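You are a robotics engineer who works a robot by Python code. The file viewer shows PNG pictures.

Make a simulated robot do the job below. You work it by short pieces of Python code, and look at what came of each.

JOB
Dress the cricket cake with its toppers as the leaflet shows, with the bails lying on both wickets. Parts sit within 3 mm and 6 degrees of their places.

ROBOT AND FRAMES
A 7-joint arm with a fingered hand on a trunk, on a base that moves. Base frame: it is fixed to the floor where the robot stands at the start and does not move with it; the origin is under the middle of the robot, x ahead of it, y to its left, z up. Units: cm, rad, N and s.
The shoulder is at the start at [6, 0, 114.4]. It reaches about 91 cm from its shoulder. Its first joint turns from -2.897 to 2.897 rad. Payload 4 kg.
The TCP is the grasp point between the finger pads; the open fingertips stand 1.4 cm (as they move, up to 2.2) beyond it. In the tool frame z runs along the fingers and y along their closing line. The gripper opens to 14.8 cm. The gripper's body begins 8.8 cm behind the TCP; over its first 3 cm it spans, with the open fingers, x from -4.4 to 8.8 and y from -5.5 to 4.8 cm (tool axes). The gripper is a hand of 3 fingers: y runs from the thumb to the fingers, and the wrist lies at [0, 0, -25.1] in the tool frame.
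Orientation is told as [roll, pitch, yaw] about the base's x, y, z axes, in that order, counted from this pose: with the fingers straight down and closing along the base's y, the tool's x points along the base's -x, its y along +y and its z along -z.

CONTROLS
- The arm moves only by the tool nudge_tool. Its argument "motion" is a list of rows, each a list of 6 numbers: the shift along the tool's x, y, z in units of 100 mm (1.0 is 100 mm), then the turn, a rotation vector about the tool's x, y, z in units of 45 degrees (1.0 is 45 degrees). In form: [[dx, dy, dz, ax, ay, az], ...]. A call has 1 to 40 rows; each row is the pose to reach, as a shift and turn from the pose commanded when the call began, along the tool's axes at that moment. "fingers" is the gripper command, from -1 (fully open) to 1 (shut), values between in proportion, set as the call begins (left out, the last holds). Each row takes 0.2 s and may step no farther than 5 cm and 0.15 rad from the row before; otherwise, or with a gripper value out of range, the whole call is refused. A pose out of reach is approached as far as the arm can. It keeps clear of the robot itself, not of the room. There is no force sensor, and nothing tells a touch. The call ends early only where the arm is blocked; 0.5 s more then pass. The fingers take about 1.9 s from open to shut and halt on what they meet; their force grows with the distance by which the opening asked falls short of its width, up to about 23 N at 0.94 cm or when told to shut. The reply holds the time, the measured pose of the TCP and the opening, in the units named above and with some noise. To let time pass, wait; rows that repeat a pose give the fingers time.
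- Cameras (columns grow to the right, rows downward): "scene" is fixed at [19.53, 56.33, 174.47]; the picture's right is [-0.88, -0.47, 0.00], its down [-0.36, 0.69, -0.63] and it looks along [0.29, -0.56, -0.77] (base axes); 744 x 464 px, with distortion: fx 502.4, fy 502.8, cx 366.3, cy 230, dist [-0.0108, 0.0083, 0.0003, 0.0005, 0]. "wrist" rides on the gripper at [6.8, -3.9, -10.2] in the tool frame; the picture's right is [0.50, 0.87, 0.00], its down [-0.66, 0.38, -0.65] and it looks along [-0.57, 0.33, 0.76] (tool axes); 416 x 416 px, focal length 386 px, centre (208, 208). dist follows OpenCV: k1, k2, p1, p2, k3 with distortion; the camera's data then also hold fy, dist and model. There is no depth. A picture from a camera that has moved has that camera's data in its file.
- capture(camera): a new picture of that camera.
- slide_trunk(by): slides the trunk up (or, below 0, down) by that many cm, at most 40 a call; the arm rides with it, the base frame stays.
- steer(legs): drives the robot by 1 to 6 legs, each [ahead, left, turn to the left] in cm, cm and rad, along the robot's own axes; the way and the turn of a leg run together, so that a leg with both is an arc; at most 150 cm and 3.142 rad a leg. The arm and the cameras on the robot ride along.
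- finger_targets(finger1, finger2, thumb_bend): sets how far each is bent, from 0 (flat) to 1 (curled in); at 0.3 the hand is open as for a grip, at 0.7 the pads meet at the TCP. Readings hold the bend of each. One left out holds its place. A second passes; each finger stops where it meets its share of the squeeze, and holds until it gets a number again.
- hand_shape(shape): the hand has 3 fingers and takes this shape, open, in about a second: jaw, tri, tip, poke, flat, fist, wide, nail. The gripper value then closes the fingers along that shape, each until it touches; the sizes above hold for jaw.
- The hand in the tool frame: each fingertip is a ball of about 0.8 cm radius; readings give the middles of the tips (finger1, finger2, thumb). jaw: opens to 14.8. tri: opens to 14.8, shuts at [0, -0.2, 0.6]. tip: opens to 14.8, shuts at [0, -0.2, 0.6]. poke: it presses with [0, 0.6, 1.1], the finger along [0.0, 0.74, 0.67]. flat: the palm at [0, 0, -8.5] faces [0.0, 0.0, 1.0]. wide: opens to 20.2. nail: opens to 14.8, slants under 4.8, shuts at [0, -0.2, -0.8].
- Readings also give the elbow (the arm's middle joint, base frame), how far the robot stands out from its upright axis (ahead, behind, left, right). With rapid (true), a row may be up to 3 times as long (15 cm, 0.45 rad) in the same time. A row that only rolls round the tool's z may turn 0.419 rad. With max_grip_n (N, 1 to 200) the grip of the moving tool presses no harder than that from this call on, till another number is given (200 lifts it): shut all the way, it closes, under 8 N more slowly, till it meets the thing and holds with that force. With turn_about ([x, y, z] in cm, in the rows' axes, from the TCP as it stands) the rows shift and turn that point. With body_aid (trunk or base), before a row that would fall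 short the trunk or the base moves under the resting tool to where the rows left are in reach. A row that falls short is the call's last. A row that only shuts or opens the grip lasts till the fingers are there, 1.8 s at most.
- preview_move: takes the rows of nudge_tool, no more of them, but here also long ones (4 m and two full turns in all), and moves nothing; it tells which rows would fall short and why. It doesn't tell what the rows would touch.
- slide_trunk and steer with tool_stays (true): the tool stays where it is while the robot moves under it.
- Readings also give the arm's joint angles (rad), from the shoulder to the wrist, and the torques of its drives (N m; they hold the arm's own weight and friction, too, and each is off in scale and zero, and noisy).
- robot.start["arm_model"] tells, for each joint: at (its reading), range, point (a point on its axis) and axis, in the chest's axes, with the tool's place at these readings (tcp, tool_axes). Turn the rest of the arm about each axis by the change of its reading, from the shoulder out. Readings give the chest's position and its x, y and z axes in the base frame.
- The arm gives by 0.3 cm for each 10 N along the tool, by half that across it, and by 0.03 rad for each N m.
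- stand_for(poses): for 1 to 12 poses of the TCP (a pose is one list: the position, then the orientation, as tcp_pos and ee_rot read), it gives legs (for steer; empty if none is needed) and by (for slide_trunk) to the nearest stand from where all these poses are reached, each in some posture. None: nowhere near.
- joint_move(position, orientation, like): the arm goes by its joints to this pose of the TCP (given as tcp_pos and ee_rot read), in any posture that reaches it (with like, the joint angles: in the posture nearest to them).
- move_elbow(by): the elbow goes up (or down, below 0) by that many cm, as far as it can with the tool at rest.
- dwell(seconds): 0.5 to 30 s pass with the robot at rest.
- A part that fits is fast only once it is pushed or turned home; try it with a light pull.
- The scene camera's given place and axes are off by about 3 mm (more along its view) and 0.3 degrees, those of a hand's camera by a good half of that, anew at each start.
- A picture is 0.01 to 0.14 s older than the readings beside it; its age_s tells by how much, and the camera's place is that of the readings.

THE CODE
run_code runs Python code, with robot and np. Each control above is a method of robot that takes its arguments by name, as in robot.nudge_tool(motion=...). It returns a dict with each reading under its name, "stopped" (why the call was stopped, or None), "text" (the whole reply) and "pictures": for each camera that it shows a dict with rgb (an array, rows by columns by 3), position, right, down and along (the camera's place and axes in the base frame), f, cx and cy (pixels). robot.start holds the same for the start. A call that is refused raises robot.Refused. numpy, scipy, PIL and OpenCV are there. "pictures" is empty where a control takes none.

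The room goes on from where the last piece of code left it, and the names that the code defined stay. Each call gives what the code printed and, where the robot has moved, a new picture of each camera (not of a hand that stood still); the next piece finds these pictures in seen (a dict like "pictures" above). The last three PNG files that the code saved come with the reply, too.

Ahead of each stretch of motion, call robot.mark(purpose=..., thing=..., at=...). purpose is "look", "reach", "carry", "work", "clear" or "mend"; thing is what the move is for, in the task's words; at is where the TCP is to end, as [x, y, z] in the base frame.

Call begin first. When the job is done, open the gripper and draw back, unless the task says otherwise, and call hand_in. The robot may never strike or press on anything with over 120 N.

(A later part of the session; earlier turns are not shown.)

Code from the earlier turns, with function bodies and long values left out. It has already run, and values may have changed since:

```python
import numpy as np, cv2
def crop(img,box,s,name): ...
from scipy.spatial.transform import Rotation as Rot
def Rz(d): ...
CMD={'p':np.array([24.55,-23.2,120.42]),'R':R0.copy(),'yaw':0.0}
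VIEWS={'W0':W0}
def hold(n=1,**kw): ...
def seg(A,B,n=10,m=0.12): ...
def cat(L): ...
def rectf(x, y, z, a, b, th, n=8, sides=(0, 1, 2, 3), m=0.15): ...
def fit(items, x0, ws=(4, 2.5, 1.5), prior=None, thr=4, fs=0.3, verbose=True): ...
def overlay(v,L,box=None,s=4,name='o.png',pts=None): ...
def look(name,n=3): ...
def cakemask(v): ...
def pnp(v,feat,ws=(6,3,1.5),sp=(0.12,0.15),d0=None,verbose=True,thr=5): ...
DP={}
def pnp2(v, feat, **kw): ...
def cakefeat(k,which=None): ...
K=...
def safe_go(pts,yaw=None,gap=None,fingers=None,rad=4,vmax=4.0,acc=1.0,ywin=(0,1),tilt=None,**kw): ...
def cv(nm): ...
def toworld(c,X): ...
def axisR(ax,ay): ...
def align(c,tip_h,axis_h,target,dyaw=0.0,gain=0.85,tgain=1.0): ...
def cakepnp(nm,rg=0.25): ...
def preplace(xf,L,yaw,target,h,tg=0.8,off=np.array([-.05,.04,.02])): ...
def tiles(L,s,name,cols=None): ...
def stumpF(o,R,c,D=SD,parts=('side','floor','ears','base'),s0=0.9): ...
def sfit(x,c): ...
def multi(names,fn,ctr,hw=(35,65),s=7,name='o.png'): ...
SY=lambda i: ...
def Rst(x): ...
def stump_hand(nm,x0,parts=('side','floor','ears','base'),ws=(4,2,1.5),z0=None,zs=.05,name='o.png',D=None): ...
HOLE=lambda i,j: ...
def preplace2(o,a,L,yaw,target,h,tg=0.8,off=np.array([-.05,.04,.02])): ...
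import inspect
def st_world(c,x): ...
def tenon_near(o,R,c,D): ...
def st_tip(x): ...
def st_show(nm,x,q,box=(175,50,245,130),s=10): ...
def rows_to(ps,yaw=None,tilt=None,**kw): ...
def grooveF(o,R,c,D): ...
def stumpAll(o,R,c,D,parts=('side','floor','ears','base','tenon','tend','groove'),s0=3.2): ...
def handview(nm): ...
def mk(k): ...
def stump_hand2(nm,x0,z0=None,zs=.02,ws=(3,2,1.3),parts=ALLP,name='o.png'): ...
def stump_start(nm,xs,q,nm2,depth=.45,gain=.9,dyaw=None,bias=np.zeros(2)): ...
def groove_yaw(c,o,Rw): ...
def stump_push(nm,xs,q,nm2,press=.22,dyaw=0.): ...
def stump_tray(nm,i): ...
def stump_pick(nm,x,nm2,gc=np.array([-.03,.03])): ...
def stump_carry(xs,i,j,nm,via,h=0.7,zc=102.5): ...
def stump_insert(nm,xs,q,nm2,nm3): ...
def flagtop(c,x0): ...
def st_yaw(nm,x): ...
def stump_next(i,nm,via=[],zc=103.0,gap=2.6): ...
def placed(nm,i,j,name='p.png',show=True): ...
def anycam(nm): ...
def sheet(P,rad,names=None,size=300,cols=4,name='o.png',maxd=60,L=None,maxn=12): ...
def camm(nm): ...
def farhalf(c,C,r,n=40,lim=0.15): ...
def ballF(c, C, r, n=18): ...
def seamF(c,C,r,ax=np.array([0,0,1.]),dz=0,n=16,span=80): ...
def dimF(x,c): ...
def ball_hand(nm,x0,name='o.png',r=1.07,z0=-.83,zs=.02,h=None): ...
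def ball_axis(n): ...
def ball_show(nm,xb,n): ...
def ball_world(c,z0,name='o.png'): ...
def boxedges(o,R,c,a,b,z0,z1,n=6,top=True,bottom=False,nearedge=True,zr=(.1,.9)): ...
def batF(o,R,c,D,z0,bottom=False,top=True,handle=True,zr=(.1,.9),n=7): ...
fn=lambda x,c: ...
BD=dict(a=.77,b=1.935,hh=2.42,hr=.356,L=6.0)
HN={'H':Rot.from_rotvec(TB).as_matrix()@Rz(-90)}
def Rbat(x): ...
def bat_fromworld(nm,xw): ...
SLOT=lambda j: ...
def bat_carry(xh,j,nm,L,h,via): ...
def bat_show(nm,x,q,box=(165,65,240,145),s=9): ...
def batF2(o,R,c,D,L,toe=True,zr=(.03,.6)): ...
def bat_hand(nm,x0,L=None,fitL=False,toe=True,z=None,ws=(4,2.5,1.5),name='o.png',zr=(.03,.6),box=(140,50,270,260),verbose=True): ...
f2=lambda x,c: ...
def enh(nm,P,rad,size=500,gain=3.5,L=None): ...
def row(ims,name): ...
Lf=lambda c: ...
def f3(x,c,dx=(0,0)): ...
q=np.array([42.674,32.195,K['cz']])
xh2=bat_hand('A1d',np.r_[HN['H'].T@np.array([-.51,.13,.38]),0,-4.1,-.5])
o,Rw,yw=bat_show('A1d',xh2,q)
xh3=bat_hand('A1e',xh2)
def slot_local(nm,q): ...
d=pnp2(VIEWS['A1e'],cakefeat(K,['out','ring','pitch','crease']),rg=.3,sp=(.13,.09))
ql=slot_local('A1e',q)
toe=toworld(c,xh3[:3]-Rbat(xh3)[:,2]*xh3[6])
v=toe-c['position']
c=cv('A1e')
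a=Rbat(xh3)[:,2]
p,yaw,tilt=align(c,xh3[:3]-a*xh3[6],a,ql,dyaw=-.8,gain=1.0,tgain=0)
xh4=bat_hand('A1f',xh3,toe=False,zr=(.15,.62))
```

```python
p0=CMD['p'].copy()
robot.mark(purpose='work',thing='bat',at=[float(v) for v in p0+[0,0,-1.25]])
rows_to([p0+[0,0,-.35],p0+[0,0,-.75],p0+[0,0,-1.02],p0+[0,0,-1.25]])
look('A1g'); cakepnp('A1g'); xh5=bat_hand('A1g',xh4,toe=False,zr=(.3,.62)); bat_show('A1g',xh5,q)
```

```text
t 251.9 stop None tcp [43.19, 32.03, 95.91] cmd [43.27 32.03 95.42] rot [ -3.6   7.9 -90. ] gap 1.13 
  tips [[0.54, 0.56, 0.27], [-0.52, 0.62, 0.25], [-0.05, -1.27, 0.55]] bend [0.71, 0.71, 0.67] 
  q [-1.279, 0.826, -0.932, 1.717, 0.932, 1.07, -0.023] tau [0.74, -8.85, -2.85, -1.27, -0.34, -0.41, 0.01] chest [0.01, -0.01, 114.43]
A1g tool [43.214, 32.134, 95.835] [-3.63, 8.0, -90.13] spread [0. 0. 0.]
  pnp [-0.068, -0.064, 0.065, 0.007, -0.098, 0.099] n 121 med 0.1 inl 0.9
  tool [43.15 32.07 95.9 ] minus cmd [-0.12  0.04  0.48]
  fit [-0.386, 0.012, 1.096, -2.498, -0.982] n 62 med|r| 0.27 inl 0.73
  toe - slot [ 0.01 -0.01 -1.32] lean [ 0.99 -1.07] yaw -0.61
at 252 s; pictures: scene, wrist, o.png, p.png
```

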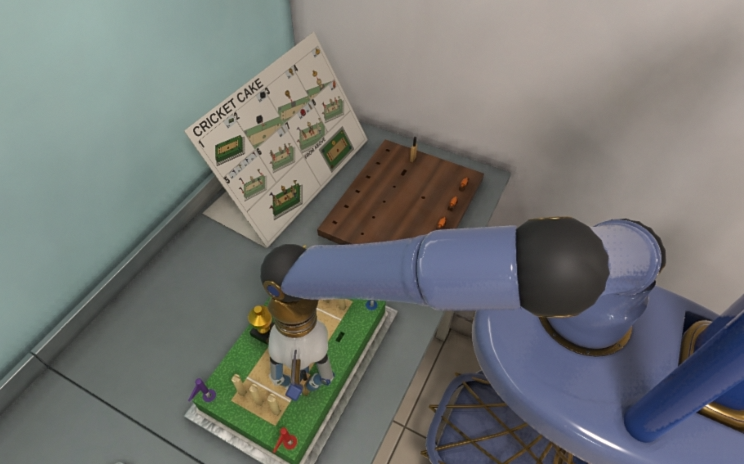

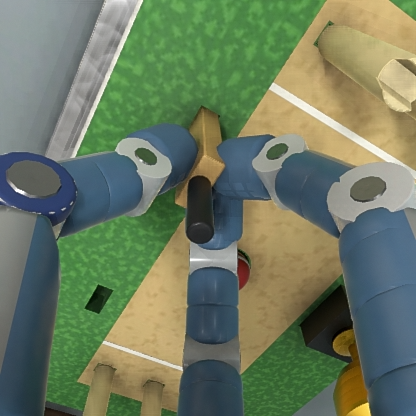

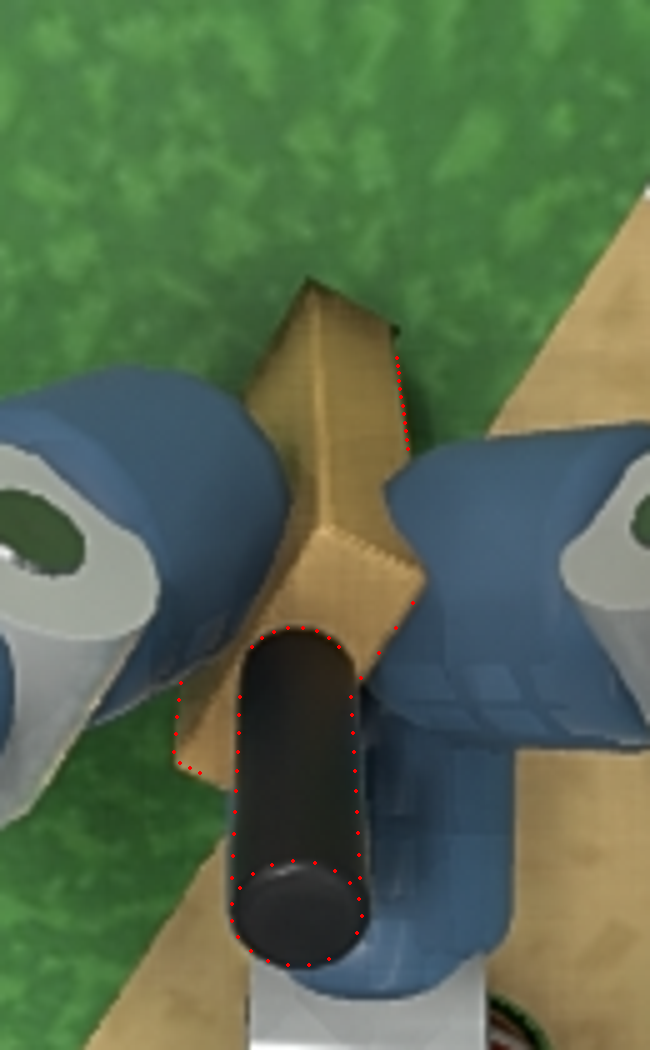

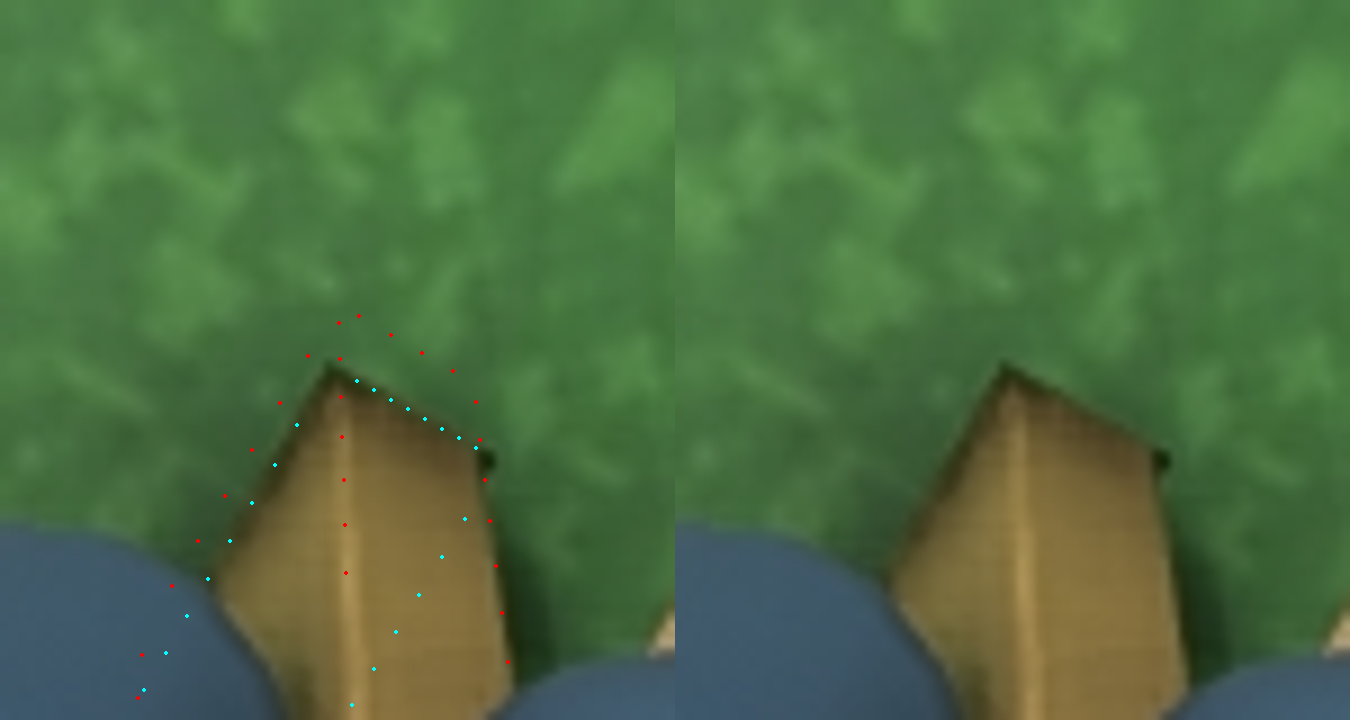

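```python
x_=bat_hand('A1g',xh5,z=.6,toe=False,zr=(.3,.62)); print(bat_hand.cost); bat_show('A1g',x_,q)
p1=CMD['p'].copy()
robot.mark(purpose='work',thing='bat',at=[float(v) for v in p1+[0,0,.75]])
rows_to([p1+[0,0,.4],p1+[0,0,.75]])
look('A1h'); cakepnp('A1h')
for z in (.4,.5,.6,.7):
    xh6=bat_hand('A1h',x_,z=z,toe=False,zr=(.3,.62)); print(z,bat_hand.cost); bat_show('A1h',xh6,q)
```

```text
fit [-0.453, 0.115, 0.451, -2.587, -0.202] n 61 med|r| 0.19 inl 0.84
0.740907846189301
  toe - slot [-0.03  0.03 -1.1 ] lean [ 0.92 -0.46] yaw 0.17
t 252.5 stop None tcp [43.06, 32.02, 96.13] cmd [43.27 32.03 96.17] rot [ -3.7   7.7 -90.1] gap 1.11 
  tips [[0.54, 0.56, 0.27], [-0.52, 0.62, 0.25], [-0.05, -1.27, 0.55]] bend [0.71, 0.71, 0.67] 
  q [-1.283, 0.819, -0.935, 1.716, 0.923, 1.077, -0.016] tau [0.02, -12.99, -5.22, -3.32, 0.16, 0.07, 0.1] chest [0.05, -0.04, 114.28]
A1h tool [43.185, 32.036, 96.129] [-3.82, 7.73, -90.08] spread [0. 0. 0.]
  pnp [-0.0, -0.0, 0.0, -0.0, -0.0, 0.0] n 120 med 0.45 inl 0.62
  tool [43.19 32.04 96.13] minus cmd [-0.09  0.01 -0.04]
  fit [-0.401, 0.049, 1.365, -2.457, -0.156] n 66 med|r| 0.28 inl 0.82
0.4 0.876580460882042
  toe - slot [ 0.01 -0.01 -1.07] lean [ 1.33 -1.09] yaw 0.19
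  fit [-0.429, 0.094, 0.888, -2.646, 0.108] n 65 med|r| 0.22 inl 0.91
0.5 0.7237489531779389
  toe - slot [ 0.   -0.01 -0.97] lean [ 1.14 -0.63] yaw 0.45
  fit [-0.462, 0.145, 0.629, -2.746, 0.653] n 62 med|r| 0.21 inl 0.87
0.6 0.6868635217737465
  toe - slot [-0.01  0.02 -0.87] lean [ 1.05 -0.4 ] yaw 1.0
  fit [-0.495, 0.192, 0.319, -2.849, 0.983] n 60 med|r| 0.24 inl 0.83
0.7 0.8014067289943168
  toe - slot [-0.03  0.04 -0.77] lean [ 0.94 -0.11] yaw 1.33
at 253 s; pictures: scene, wrist, o.png, p.png
```

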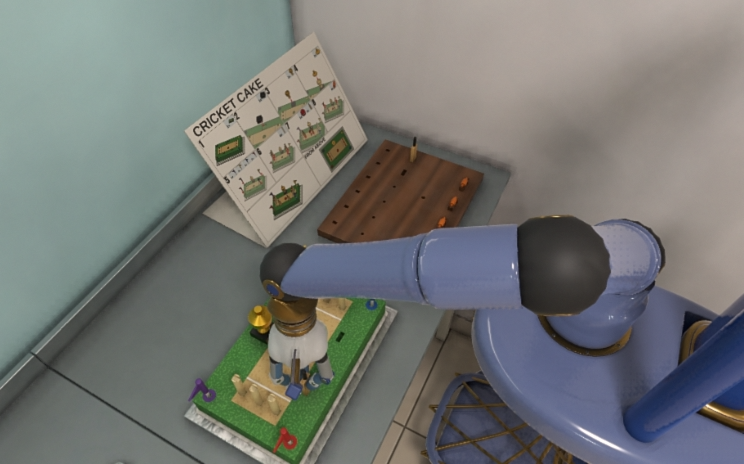

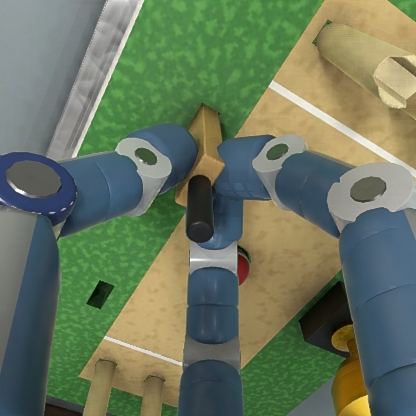

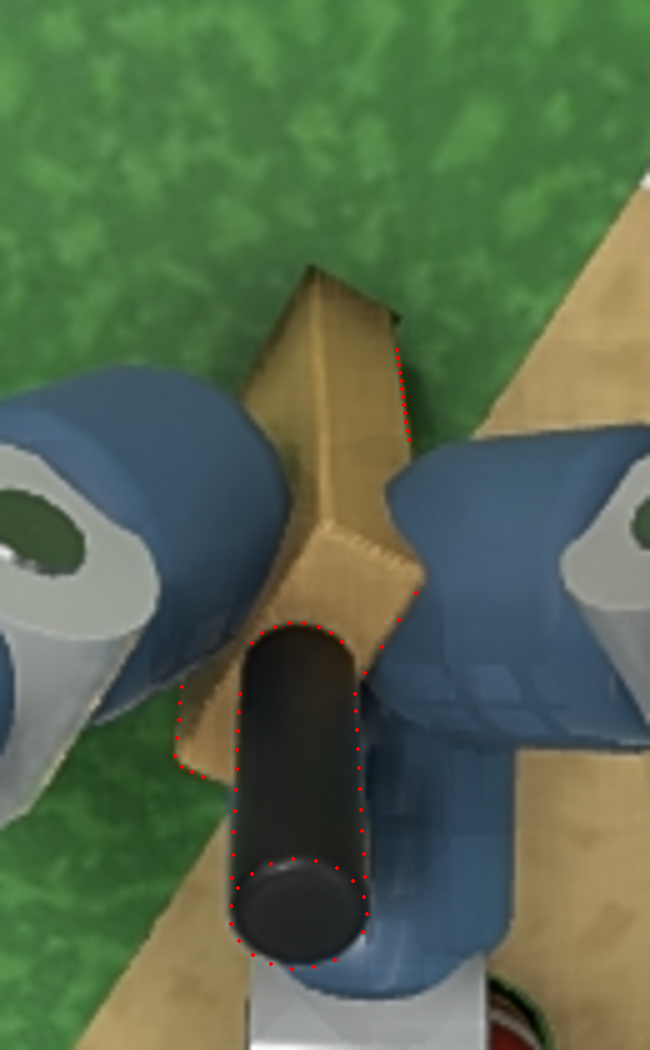

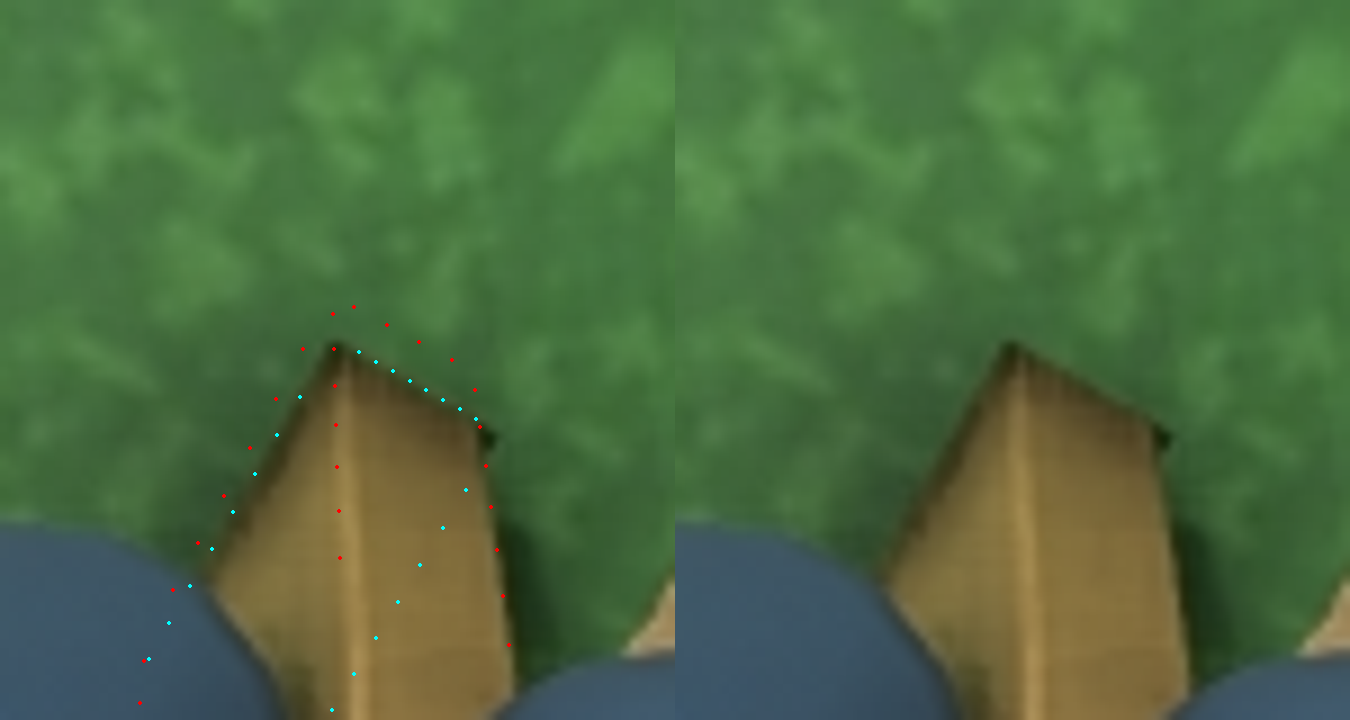

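```python
p=CMD['p'].copy()
rows_to([p+[-.04,.02,-.28],p+[-.06,.03,-.45]])
look('A1i',n=2)
robot.mark(purpose='clear',thing='bat',at=[float(p[0]),float(p[1]),102.5])
hold(1,gap=2.2); look('A1j')
crop(VIEWS['A1j']['rgb'],(140,50,270,260),5,'o.png')
```

```text
t 253.2 stop None tcp [43.04, 31.95, 95.89] cmd [43.21 32.06 95.72] rot [ -3.7   7.8 -90.2] gap 1.11 
  tips [[0.54, 0.56, 0.27], [-0.52, 0.62, 0.25], [-0.05, -1.27, 0.55]] bend [0.71, 0.71, 0.67] 
  q [-1.281, 0.82, -0.93, 1.721, 0.927, 1.068, -0.019] tau [-0.1, -12.04, -4.31, -2.12, -0.09, 0.02, 0.02] chest [0.03, -0.05, 114.31]
A1i tool [43.107, 32.185, 95.884] [-3.63, 7.9, -90.1] spread [0. 0. 0.]
t 254.7 stop None tcp [43.12, 32.12, 95.77] cmd [43.21 32.06 95.72] rot [ -3.7   7.8 -90.1] gap 2.21 
  tips [[1.56, 0.86, 0.59], [-1.62, 0.88, 0.51], [0.03, -1.96, 0.52]] bend [0.65, 0.65, 0.64] 
  q [-1.281, 0.824, -0.929, 1.721, 0.929, 1.066, -0.021] tau [0.05, -13.02, -4.82, -2.97, 0.16, 0.17, 0.06] chest [0.06, -0.04, 114.3]
A1j tool [43.178, 32.104, 95.8] [-3.76, 7.87, -90.05] spread [0. 0. 0.]
at 255 s; pictures: scene, wrist, o.png
```

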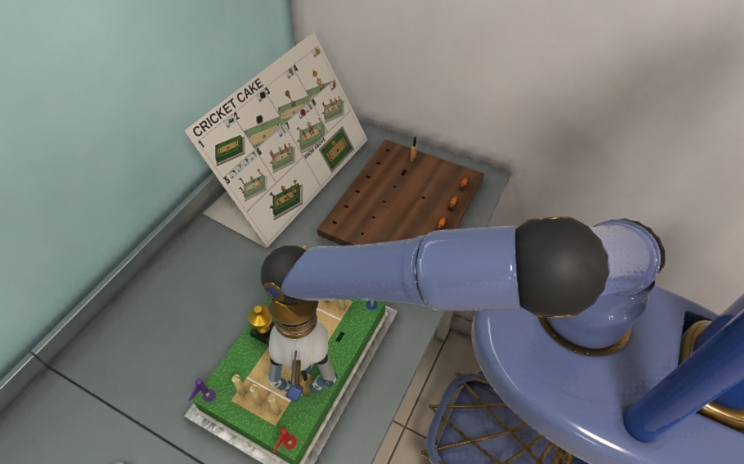

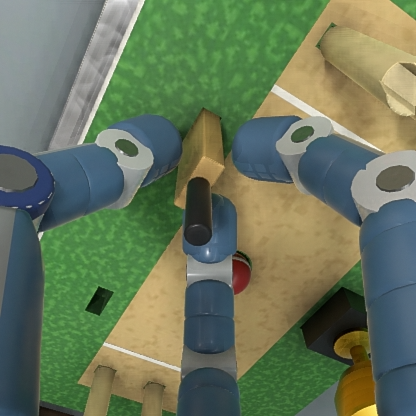

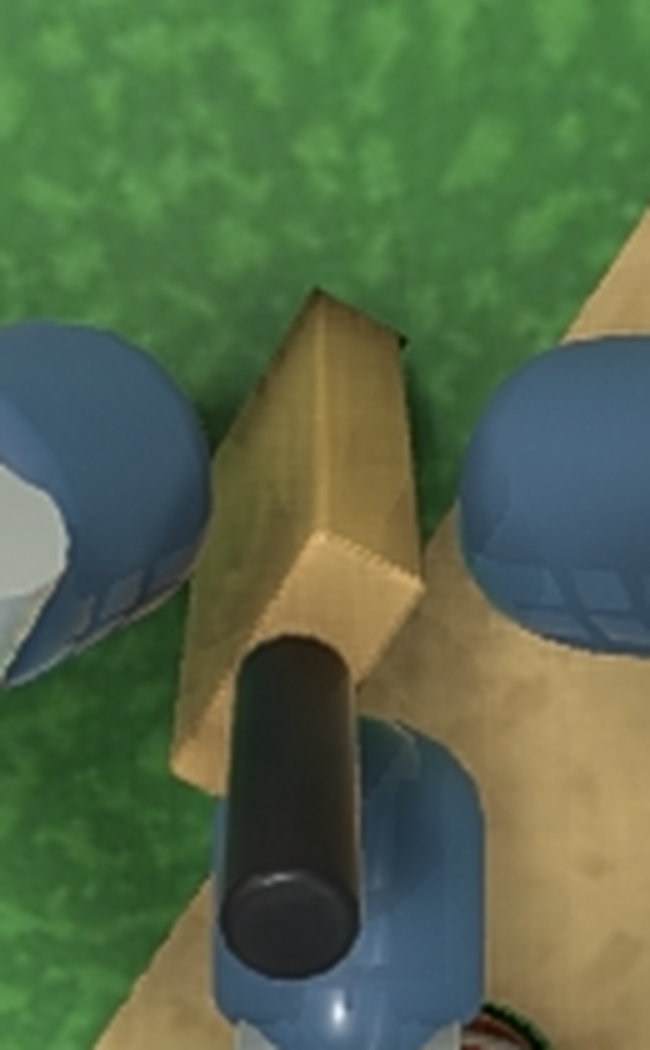

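```python
_pnp_orig=pnp
def pnp(v,feat,d0=None,**kw):
    d0=np.zeros(6) if d0 is None else np.array(d0,float)
    if np.linalg.norm(d0)<.02: d0=d0+.01
    return _pnp_orig(v,feat,d0=d0,**kw)
def bat_placed(nm,q,name='p.png'):
    cakepnp(nm); c=camm(nm); c['mask']=None; c.pop('mask')
    def fn(x,c):
        o=np.array(x[:3]); R=Rz(x[3])@axisR(x[4],x[5]); L=x[2]-K['cz']; loc=lambda F:(F[0]@R.T+o,F[1]@R.T); a,b=BD['a']/2,BD['b']/2
        return cat([batF2(o,R,c,BD,L,False,(.05,.95)),loc(seg([-a,-b,-2.5],[-a,-b,-1.2],5,0))])
    x=fit([(c,fn)],[q[0],q[1],K['cz']+4.5,0,0,0],ws=(4,2.5,1.5),prior=lambda x:np.r_[(np.array(x[:2])-(Rz(x[3])@axisR(x[4],x[5]))[:2,2]*4.5-q[:2])*10])
    print('  top - slot',np.round(x[:3]-q,2)); overlay(c,[fn(x,c)],(140,50,270,260),4,name); return x
bat_placed('A1j',q)
p=CMD['p'].copy(); TB=np.radians([-8,0,0.])
t=[51.74+.37,-31.37+.08,96.9]
robot.mark(purpose='reach',thing='bat',at=[t[0],t[1],92.5])
safe_go([[p[0],p[1],103.2],[t[0]-.3,t[1]+2,102],t],yaw=-90,tilt=TB,rad=2.5,ywin=(.18,.8))
look('A2a'); c=camm('A2a')
def f4(x,c):
    return f3(np.r_[x[:4],BD['a'],BD['b'],BD['hh'],BD['hr'],.03],c)
xa=fit([(c,f4)],[51.74,-31.37,92.77,0],ws=(5,3,2,1.5))
overlay(c,[f4(xa,c)],(140,20,280,210),5,'o.png')
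```

```text
pnp [-0.091, -0.017, -0.025, -0.018, -0.167, 0.043] n 117 med 0.09 inl 0.89
  tool [43.09 32.09 95.78] minus cmd [-0.12  0.03  0.06]
  fit [42.647, 32.205, 96.524, 0.457, 0.398, 0.123] n 77 med|r| 0.17 inl 0.9
  top - slot [-0.03  0.01  4.45]
t 259.6 stop None tcp [52.14, -31.4, 96.69] cmd [ 52.11 -31.29  96.9 ] rot [ -0.1  -7.8 -89.8] gap 2.23 
  tips [[1.62, 0.92, 0.62], [-1.57, 1.02, 0.58], [0.03, -1.96, 0.52]] bend [0.64, 0.64, 0.64] 
  q [-0.014, 0.953, -0.949, 1.44, 0.726, 1.049, -1.023] tau [-0.38, -14.8, -5.53, -2.75, -0.05, -0.04, -0.03] chest [0.07, -0.06, 114.24]
A2a tool [52.05, -31.2, 96.789] [-0.17, -7.65, -89.79] spread [0. 0. 0.]
  fit [51.728, -31.296, 92.8, -0.622] n 97 med|r| 0.15 inl 0.91
at 260 s; pictures: scene, wrist, p.png, o.png
```

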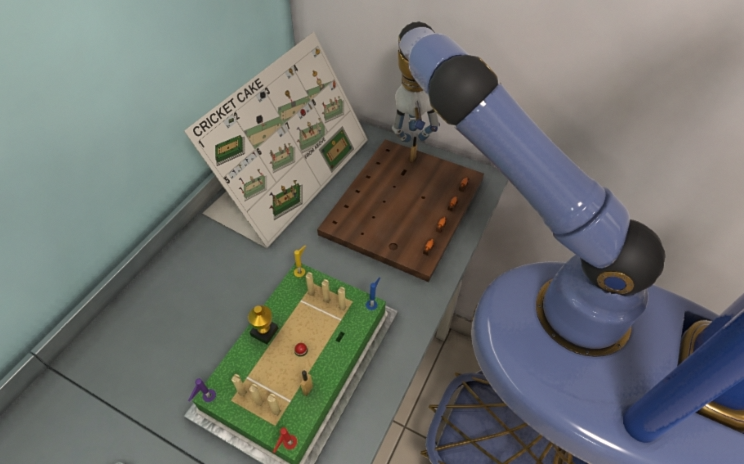

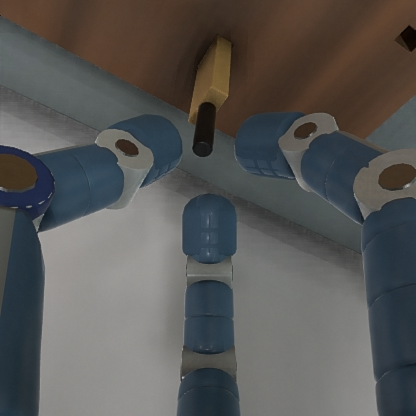

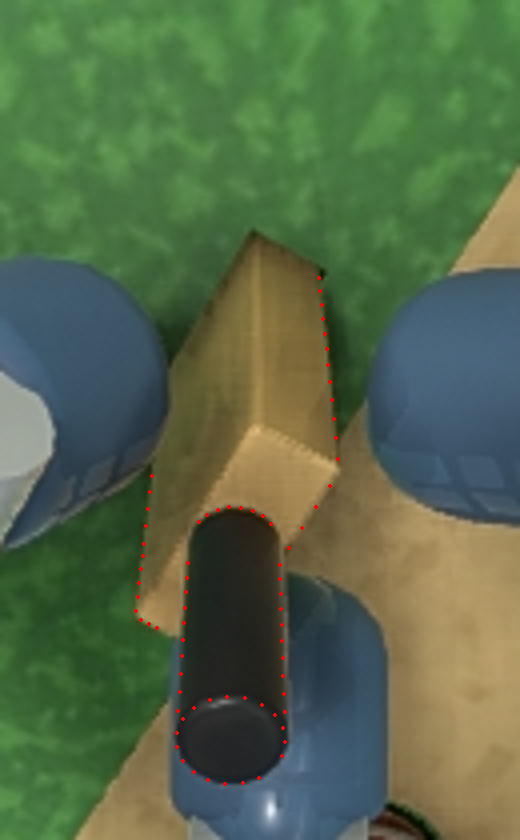

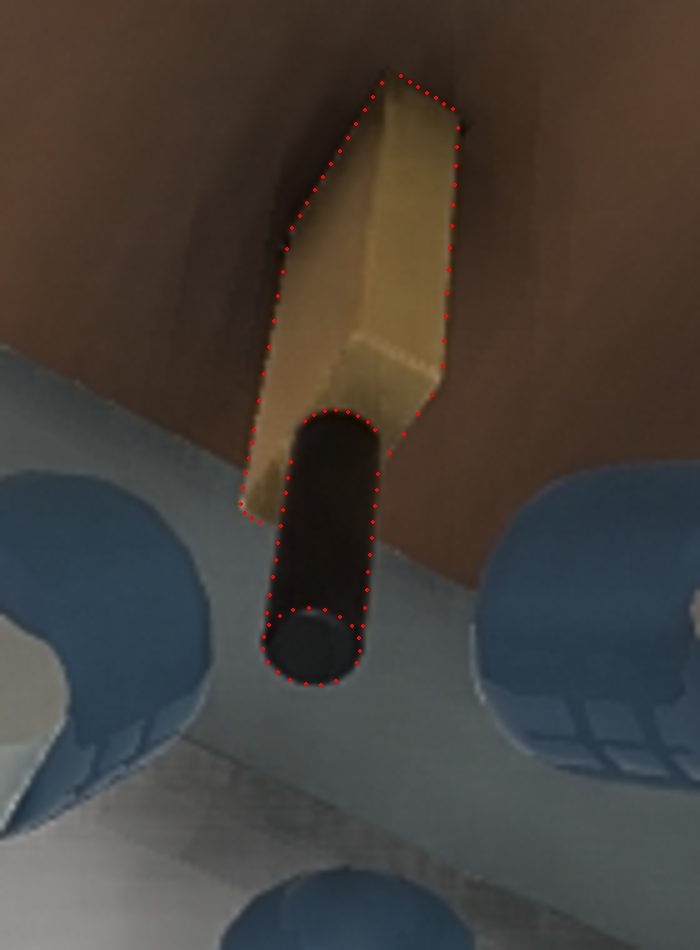

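```python
t=[51.73+.33,-31.32+.08,92.55]
robot.mark(purpose='reach',thing='bat',at=t)
safe_go([t]); look('A2b',n=2); hold(1,fingers=1.0,max_grip_n=10); look('A2c')
c=camm('A2b'); xa=fit([(c,f4)],xa,ws=(5,3,2,1.5)); overlay(c,[f4(xa,c)],(150,40,270,260),4,'p.png')
HN['H']=Rot.from_rotvec(TB).as_matrix()@Rz(-90)
xh=bat_fromworld('A2b',np.r_[xa[:4],0,0,0,0,0,0]); xhb=bat_hand('A2b',xh,toe=False,L=4.5,zr=(.1,.6),name='q.png')
xh=bat_hand('A2c',xhb,toe=False,L=4.5,zr=(.1,.6))
```

```text
t 260.9 stop None tcp [52.2, -31.36, 92.51] cmd [ 52.06 -31.24  92.55] rot [ -0.1  -7.8 -89.8] gap 2.23 
  tips [[1.62, 0.92, 0.62], [-1.57, 1.02, 0.58], [0.03, -1.96, 0.52]] bend [0.64, 0.64, 0.64] 
  q [-0.005, 1.018, -0.915, 1.466, 0.785, 0.972, -1.051] tau [-0.28, -15.29, -5.61, -2.64, -0.07, -0.07, 0.02] chest [0.07, -0.06, 114.28]
A2b tool [52.017, -31.213, 92.546] [-0.12, -7.82, -89.87] spread [0. 0. 0.]
t 262.2 stop None tcp [52.19, -31.35, 92.54] cmd [ 52.06 -31.24  92.55] rot [ -0.1  -7.8 -89.8] gap 1.24 
  tips [[0.73, 0.55, 0.4], [-0.72, 0.52, 0.21], [0.02, -1.32, 0.52]] bend [0.7, 0.7, 0.66] 
  q [-0.005, 1.018, -0.915, 1.466, 0.785, 0.972, -1.051] tau [-0.08, -14.99, -5.51, -3.13, -0.02, -0.01, 0.05] chest [0.06, -0.06, 114.28]
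A2c tool [52.006, -31.202, 92.575] [-0.12, -7.82, -89.87] spread [0. 0. 0.]
  fit [51.679, -31.355, 92.71, -0.201] n 91 med|r| 0.19 inl 0.88
  fit [-0.378, -0.112, -0.023, -0.18, 0.128] n 68 med|r| 0.17 inl 0.96
  fit [-0.38, -0.283, 1.613, -0.664, -0.139] n 63 med|r| 0.18 inl 0.87
at 262 s; pictures: scene, wrist, p.png, q.png, o.png
```

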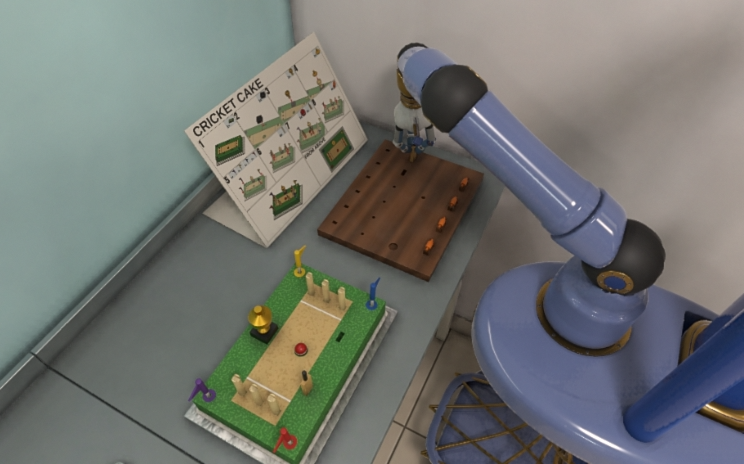

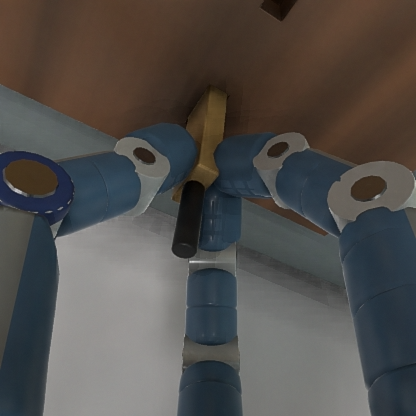

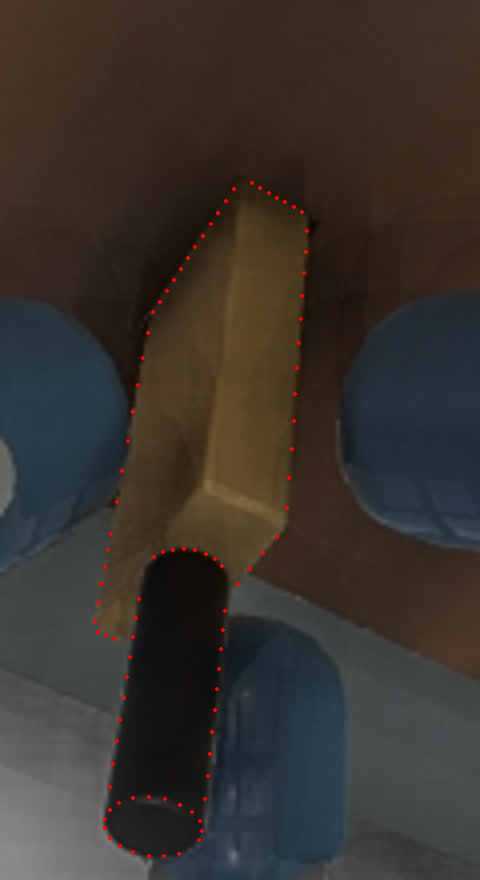

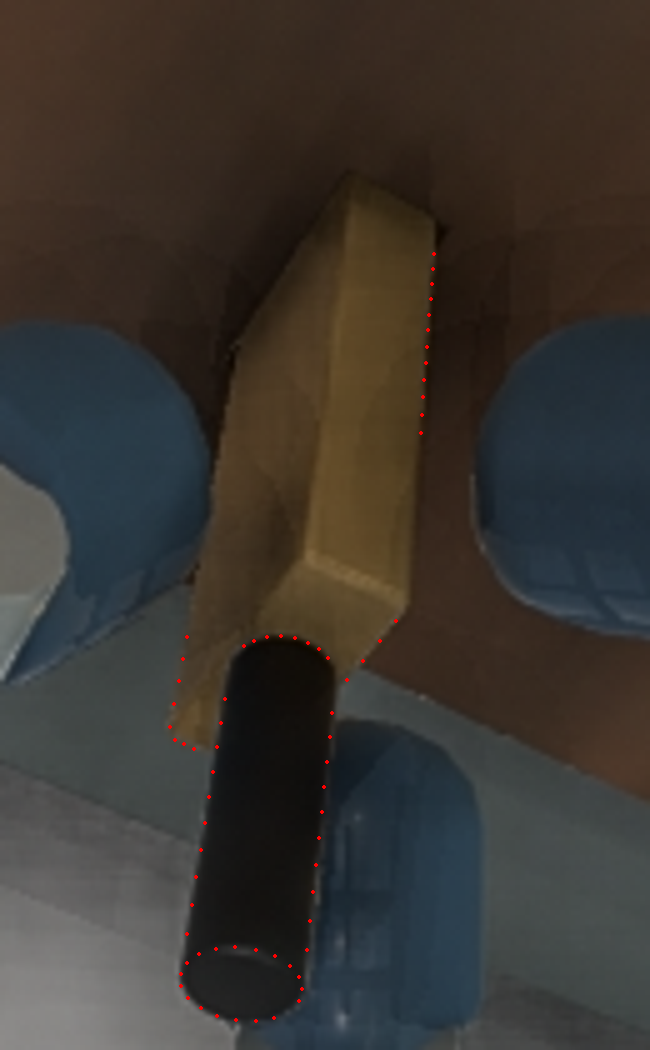

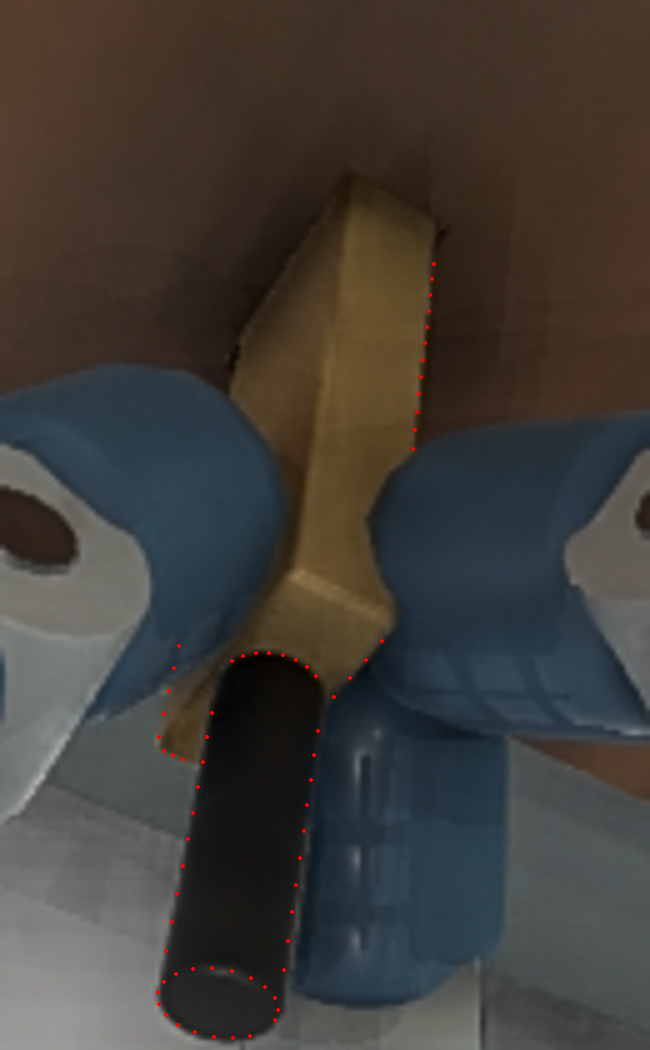

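```python
BD['L']=5.9
SLOT=lambda j: np.array([42.674,32.2,K['cz']]) if j>0 else np.array([42.694,21.2,K['cz']])
xp=np.r_[HN['H'].T@np.array([-.5,-.22,.3]),1.0,-3.5,0]
q=bat_carry(xp,-1,'A2d',5.9,.9,[[44.5,5,106.3],[43.2,15,106.3]])
for z in (.1,.2,.3,.4):
    x=bat_hand('A2d',xp,z=z,fitL=True,ws=(6,4,2.5,1.5)); print(z,round(bat_hand.cost,3)); bat_show('A2d',x,q,box=(175,40,250,130),s=8)
```

```text
to [43.19 21.32 98.51] -90.0 [-8.8  2.8  0. ]
t 267.1 stop None tcp [43.14, 21.41, 98.55] cmd [43.19 21.32 98.51] rot [ -2.8  -8.8 -89.9] gap 1.13 
  tips [[0.72, 0.55, 0.4], [-0.79, 0.55, 0.42], [-0.02, -1.38, 0.54]] bend [0.7, 0.7, 0.67] 
  q [-1.389, 0.86, -1.175, 1.801, 0.714, 1.159, -0.028] tau [0.43, -11.85, -6.05, -2.84, -0.3, 0.22, -0.02] chest [0.05, -0.04, 114.26]
A2d tool [43.111, 21.282, 98.49] [-2.74, -8.86, -89.91] spread [0. 0. 0.]
  pnp [-0.016, 0.061, 0.054, -0.029, 0.042, 0.094] n 68 med 0.11 inl 0.93
  tool [43.09 21.34 98.54] minus cmd [-0.09  0.02  0.03]
  fit [-0.48, -0.295, 1.47, -2.875, 0.617, 5.582] n 81 med|r| 0.22 inl 0.95
0.1 0.59
  toe - slot [-0.06 -0.09  1.01] lean [-0.11 -0.6 ] yaw 0.32
  fit [-0.517, -0.201, 0.889, -3.042, 0.77, 5.594] n 81 med|r| 0.17 inl 0.93
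0.2 0.525
  toe - slot [-0.08 -0.05  1.1 ] lean [-0.28 -0.03] yaw 0.47
  fit [-0.55, -0.115, -0.242, -3.361, 0.783, 5.726] n 78 med|r| 0.19 inl 0.87
0.3 0.61
  toe - slot [-0.07 -0.07  1.07] lean [-0.61  1.1 ] yaw 0.49
  fit [-0.584, -0.032, -1.174, -3.638, 0.743, 5.838] n 75 med|r| 0.16 inl 0.87
0.4 0.676
  toe - slot [-0.07 -0.09  1.06] lean [-0.89  2.03] yaw 0.46
at 267 s; pictures: scene, wrist, o.png, p.png
```

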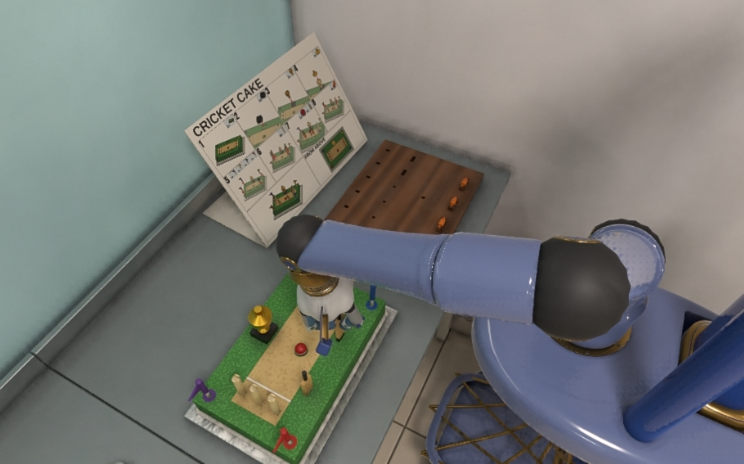

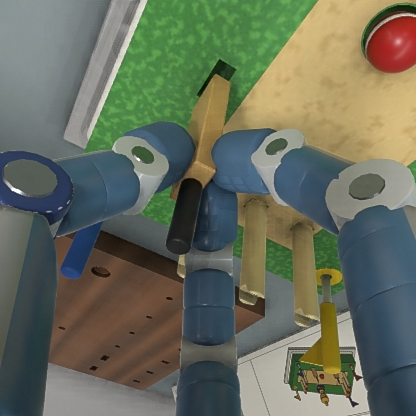

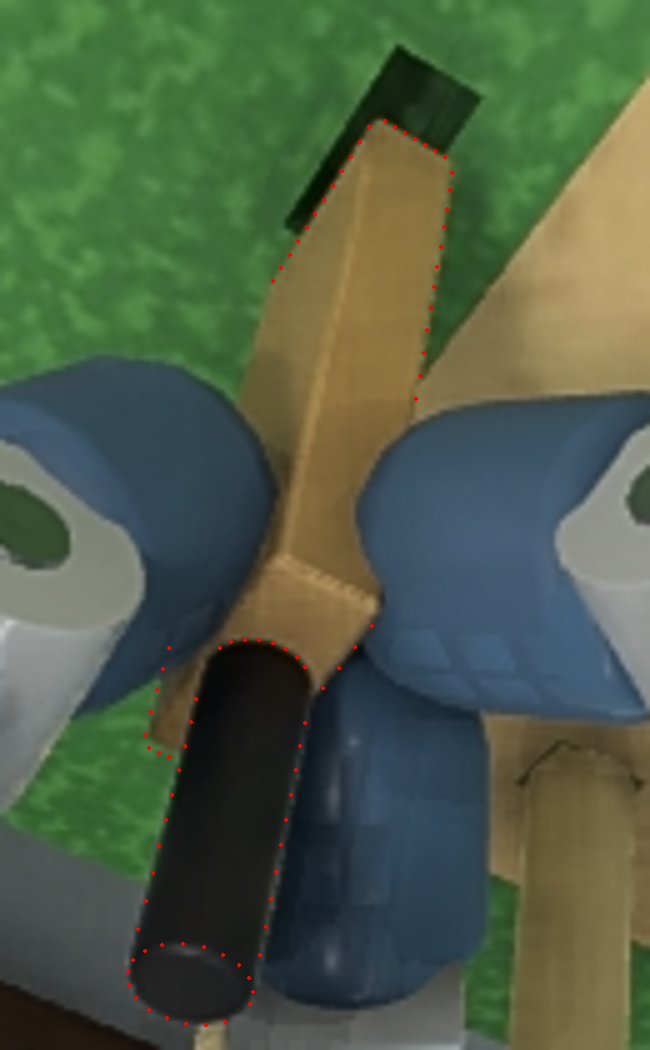

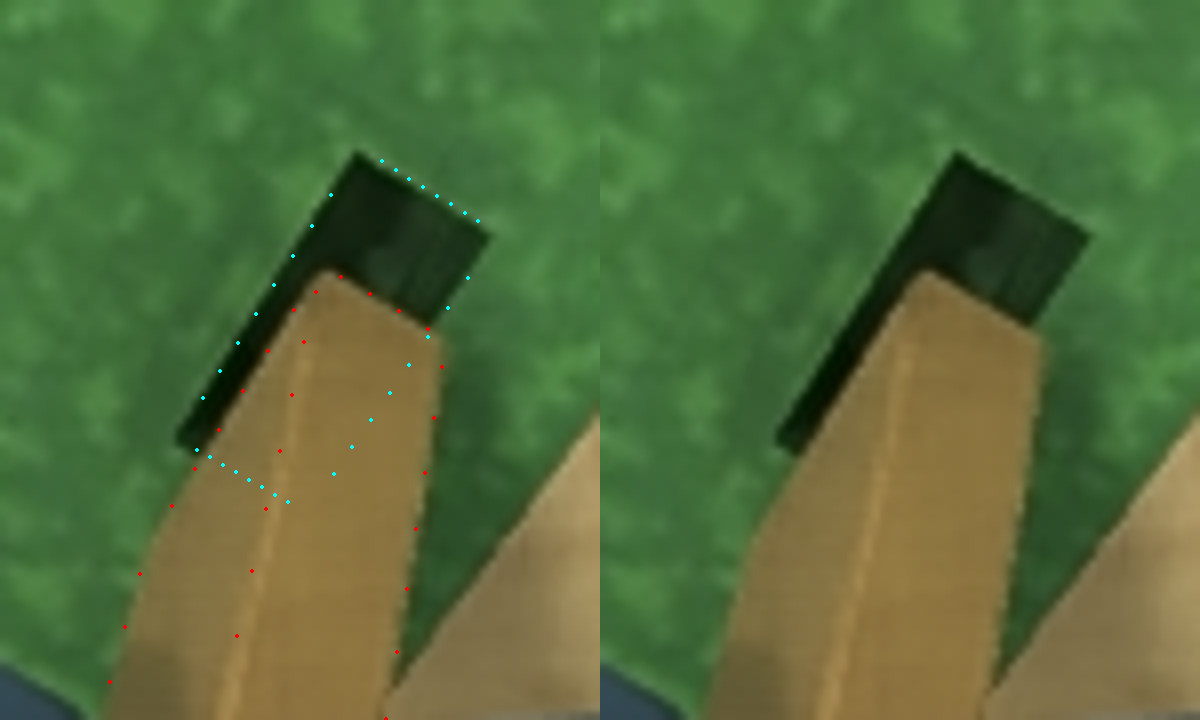

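```python
qt=np.array([51.74,-25.97,88.2])
Lf=lambda c:[rectf(qt[0],qt[1],88.2,.87,2.06,0)[0][::2]]+[seg([qt[0]-.43,qt[1]-1.03,88.2-d],[qt[0]+.43,qt[1]-1.03,88.2-d],5,0) for d in (0.7,1.1,1.5)]
row([enh(n,qt+[0,-.5,0],1.3,L=Lf,gain=6) for n in ('A2b','A2c')]+[enh('A2b',qt+[0,-.5,0],1.3,gain=8)],'o.png')
crop(VIEWS['A2d']['rgb'],(185,60,245,130),14,'p.png')
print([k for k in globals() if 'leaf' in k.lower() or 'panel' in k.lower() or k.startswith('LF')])
import os; print(sorted(os.listdir('.')))
```

```text
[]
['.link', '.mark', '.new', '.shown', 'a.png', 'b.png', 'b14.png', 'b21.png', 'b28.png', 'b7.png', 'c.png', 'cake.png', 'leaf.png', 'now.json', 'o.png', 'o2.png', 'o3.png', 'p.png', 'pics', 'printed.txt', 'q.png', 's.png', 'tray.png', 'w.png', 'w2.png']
at 267 s; pictures: o.png, p.png
```

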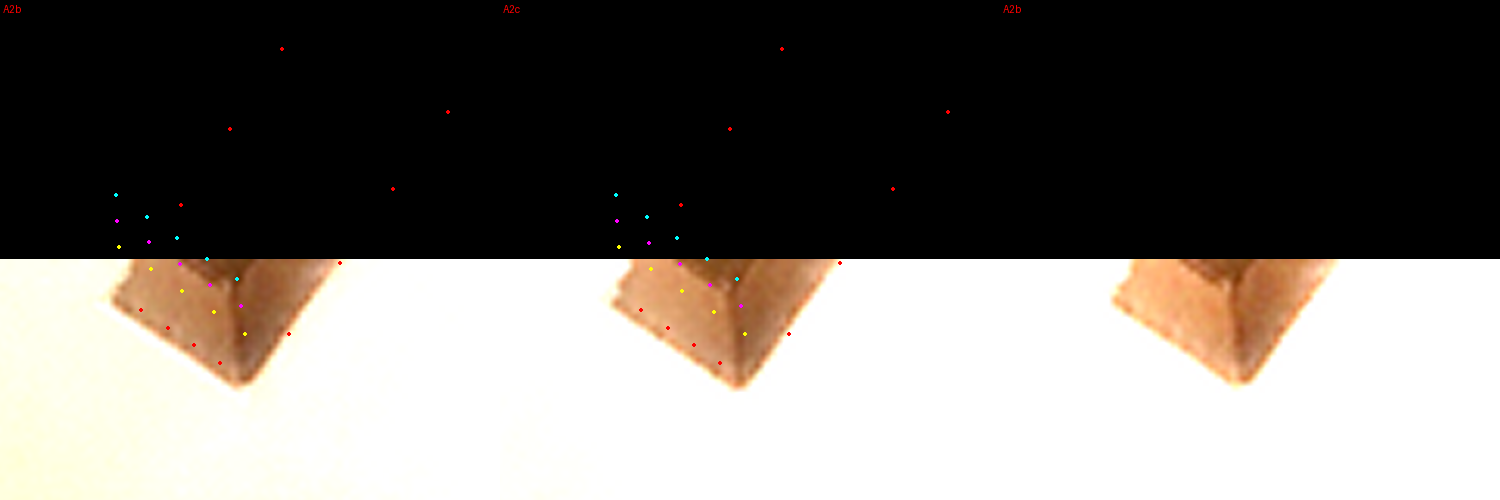

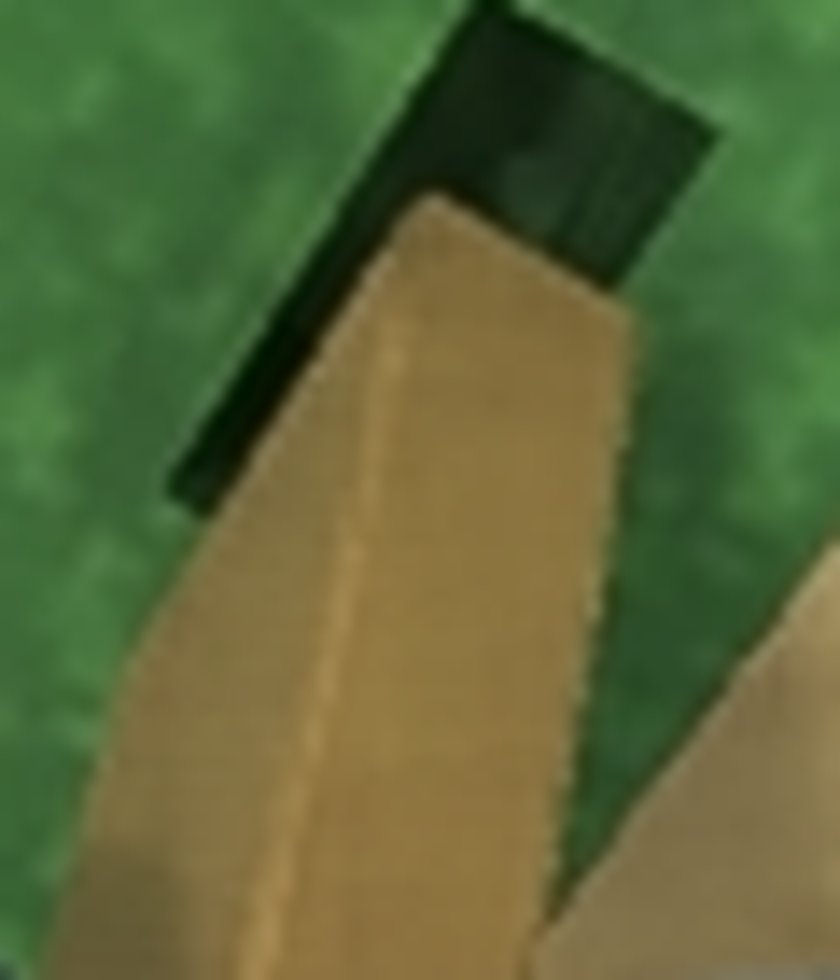

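```python
BD['L']=5.6
xh3=bat_hand('A2d',xp,z=.21,ws=(6,4,2.5,1.5)); ql=slot_local('A2d',q); o,Rw,yw=bat_show('A2d',xh3,ql,box=(175,40,250,130),s=8)
c=cv('A2d'); a=Rbat(xh3)[:,2]
p,yaw,tilt=align(c,xh3[:3]-a*xh3[6],a,ql,dyaw=0,gain=1.0,tgain=0)
rows_to([p+[0,0,.75],p+[0,0,.45],p+[0,0,.2],p+[0,0,-.05],p+[0,0,-.35]],yaw=yaw,tilt=tilt)
look('A2e'); cakepnp('A2e'); xh4=bat_hand('A2e',xh3,toe=False,zr=(.15,.62)); bat_show('A2e',xh4,q,box=(175,40,250,130),s=8)
```

```text
fit [-0.521, -0.191, 0.805, -3.069, 0.773] n 81 med|r| 0.17 inl 0.94
  fit [42.678, 21.173] n 20 med|r| 0.04 inl 1.0
  toe - slot [-0.06 -0.02  1.1 ] lean [-0.3   0.06] yaw 0.48
  tip [-6.07 -5.52  1.1 ] err [ 0.06  0.02 -1.1 ] lean [ 0.  0. -0.] dyaw 0
t 268.3 stop None tcp [43.24, 21.28, 96.95] cmd [43.25 21.35 97.06] rot [ -2.8  -8.8 -89.9] gap 1.13 
  tips [[0.72, 0.55, 0.4], [-0.79, 0.55, 0.42], [-0.02, -1.38, 0.54]] bend [0.7, 0.7, 0.67] 
  q [-1.375, 0.878, -1.147, 1.81, 0.733, 1.129, -0.035] tau [-0.13, -12.05, -6.08, -2.22, -0.31, 0.1, 0.03] chest [0.06, -0.03, 114.26]
A2e tool [43.13, 21.508, 97.003] [-2.79, -8.91, -89.86] spread [0. 0. 0.]
  pnp [0.022, -0.094, 0.094, -0.205, 0.106, -0.045] n 74 med 0.14 inl 0.88
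  tool [43.15 21.41 97.1 ] minus cmd [-0.1   0.07  0.04]
  fit [-0.52, -0.198, 1.791, -3.081, 0.826] n 63 med|r| 0.2 inl 0.92
  toe - slot [-0.03  0.09 -0.34] lean [-0.2  -0.71] yaw 0.44
at 268 s; pictures: scene, wrist, o.png, p.png
```

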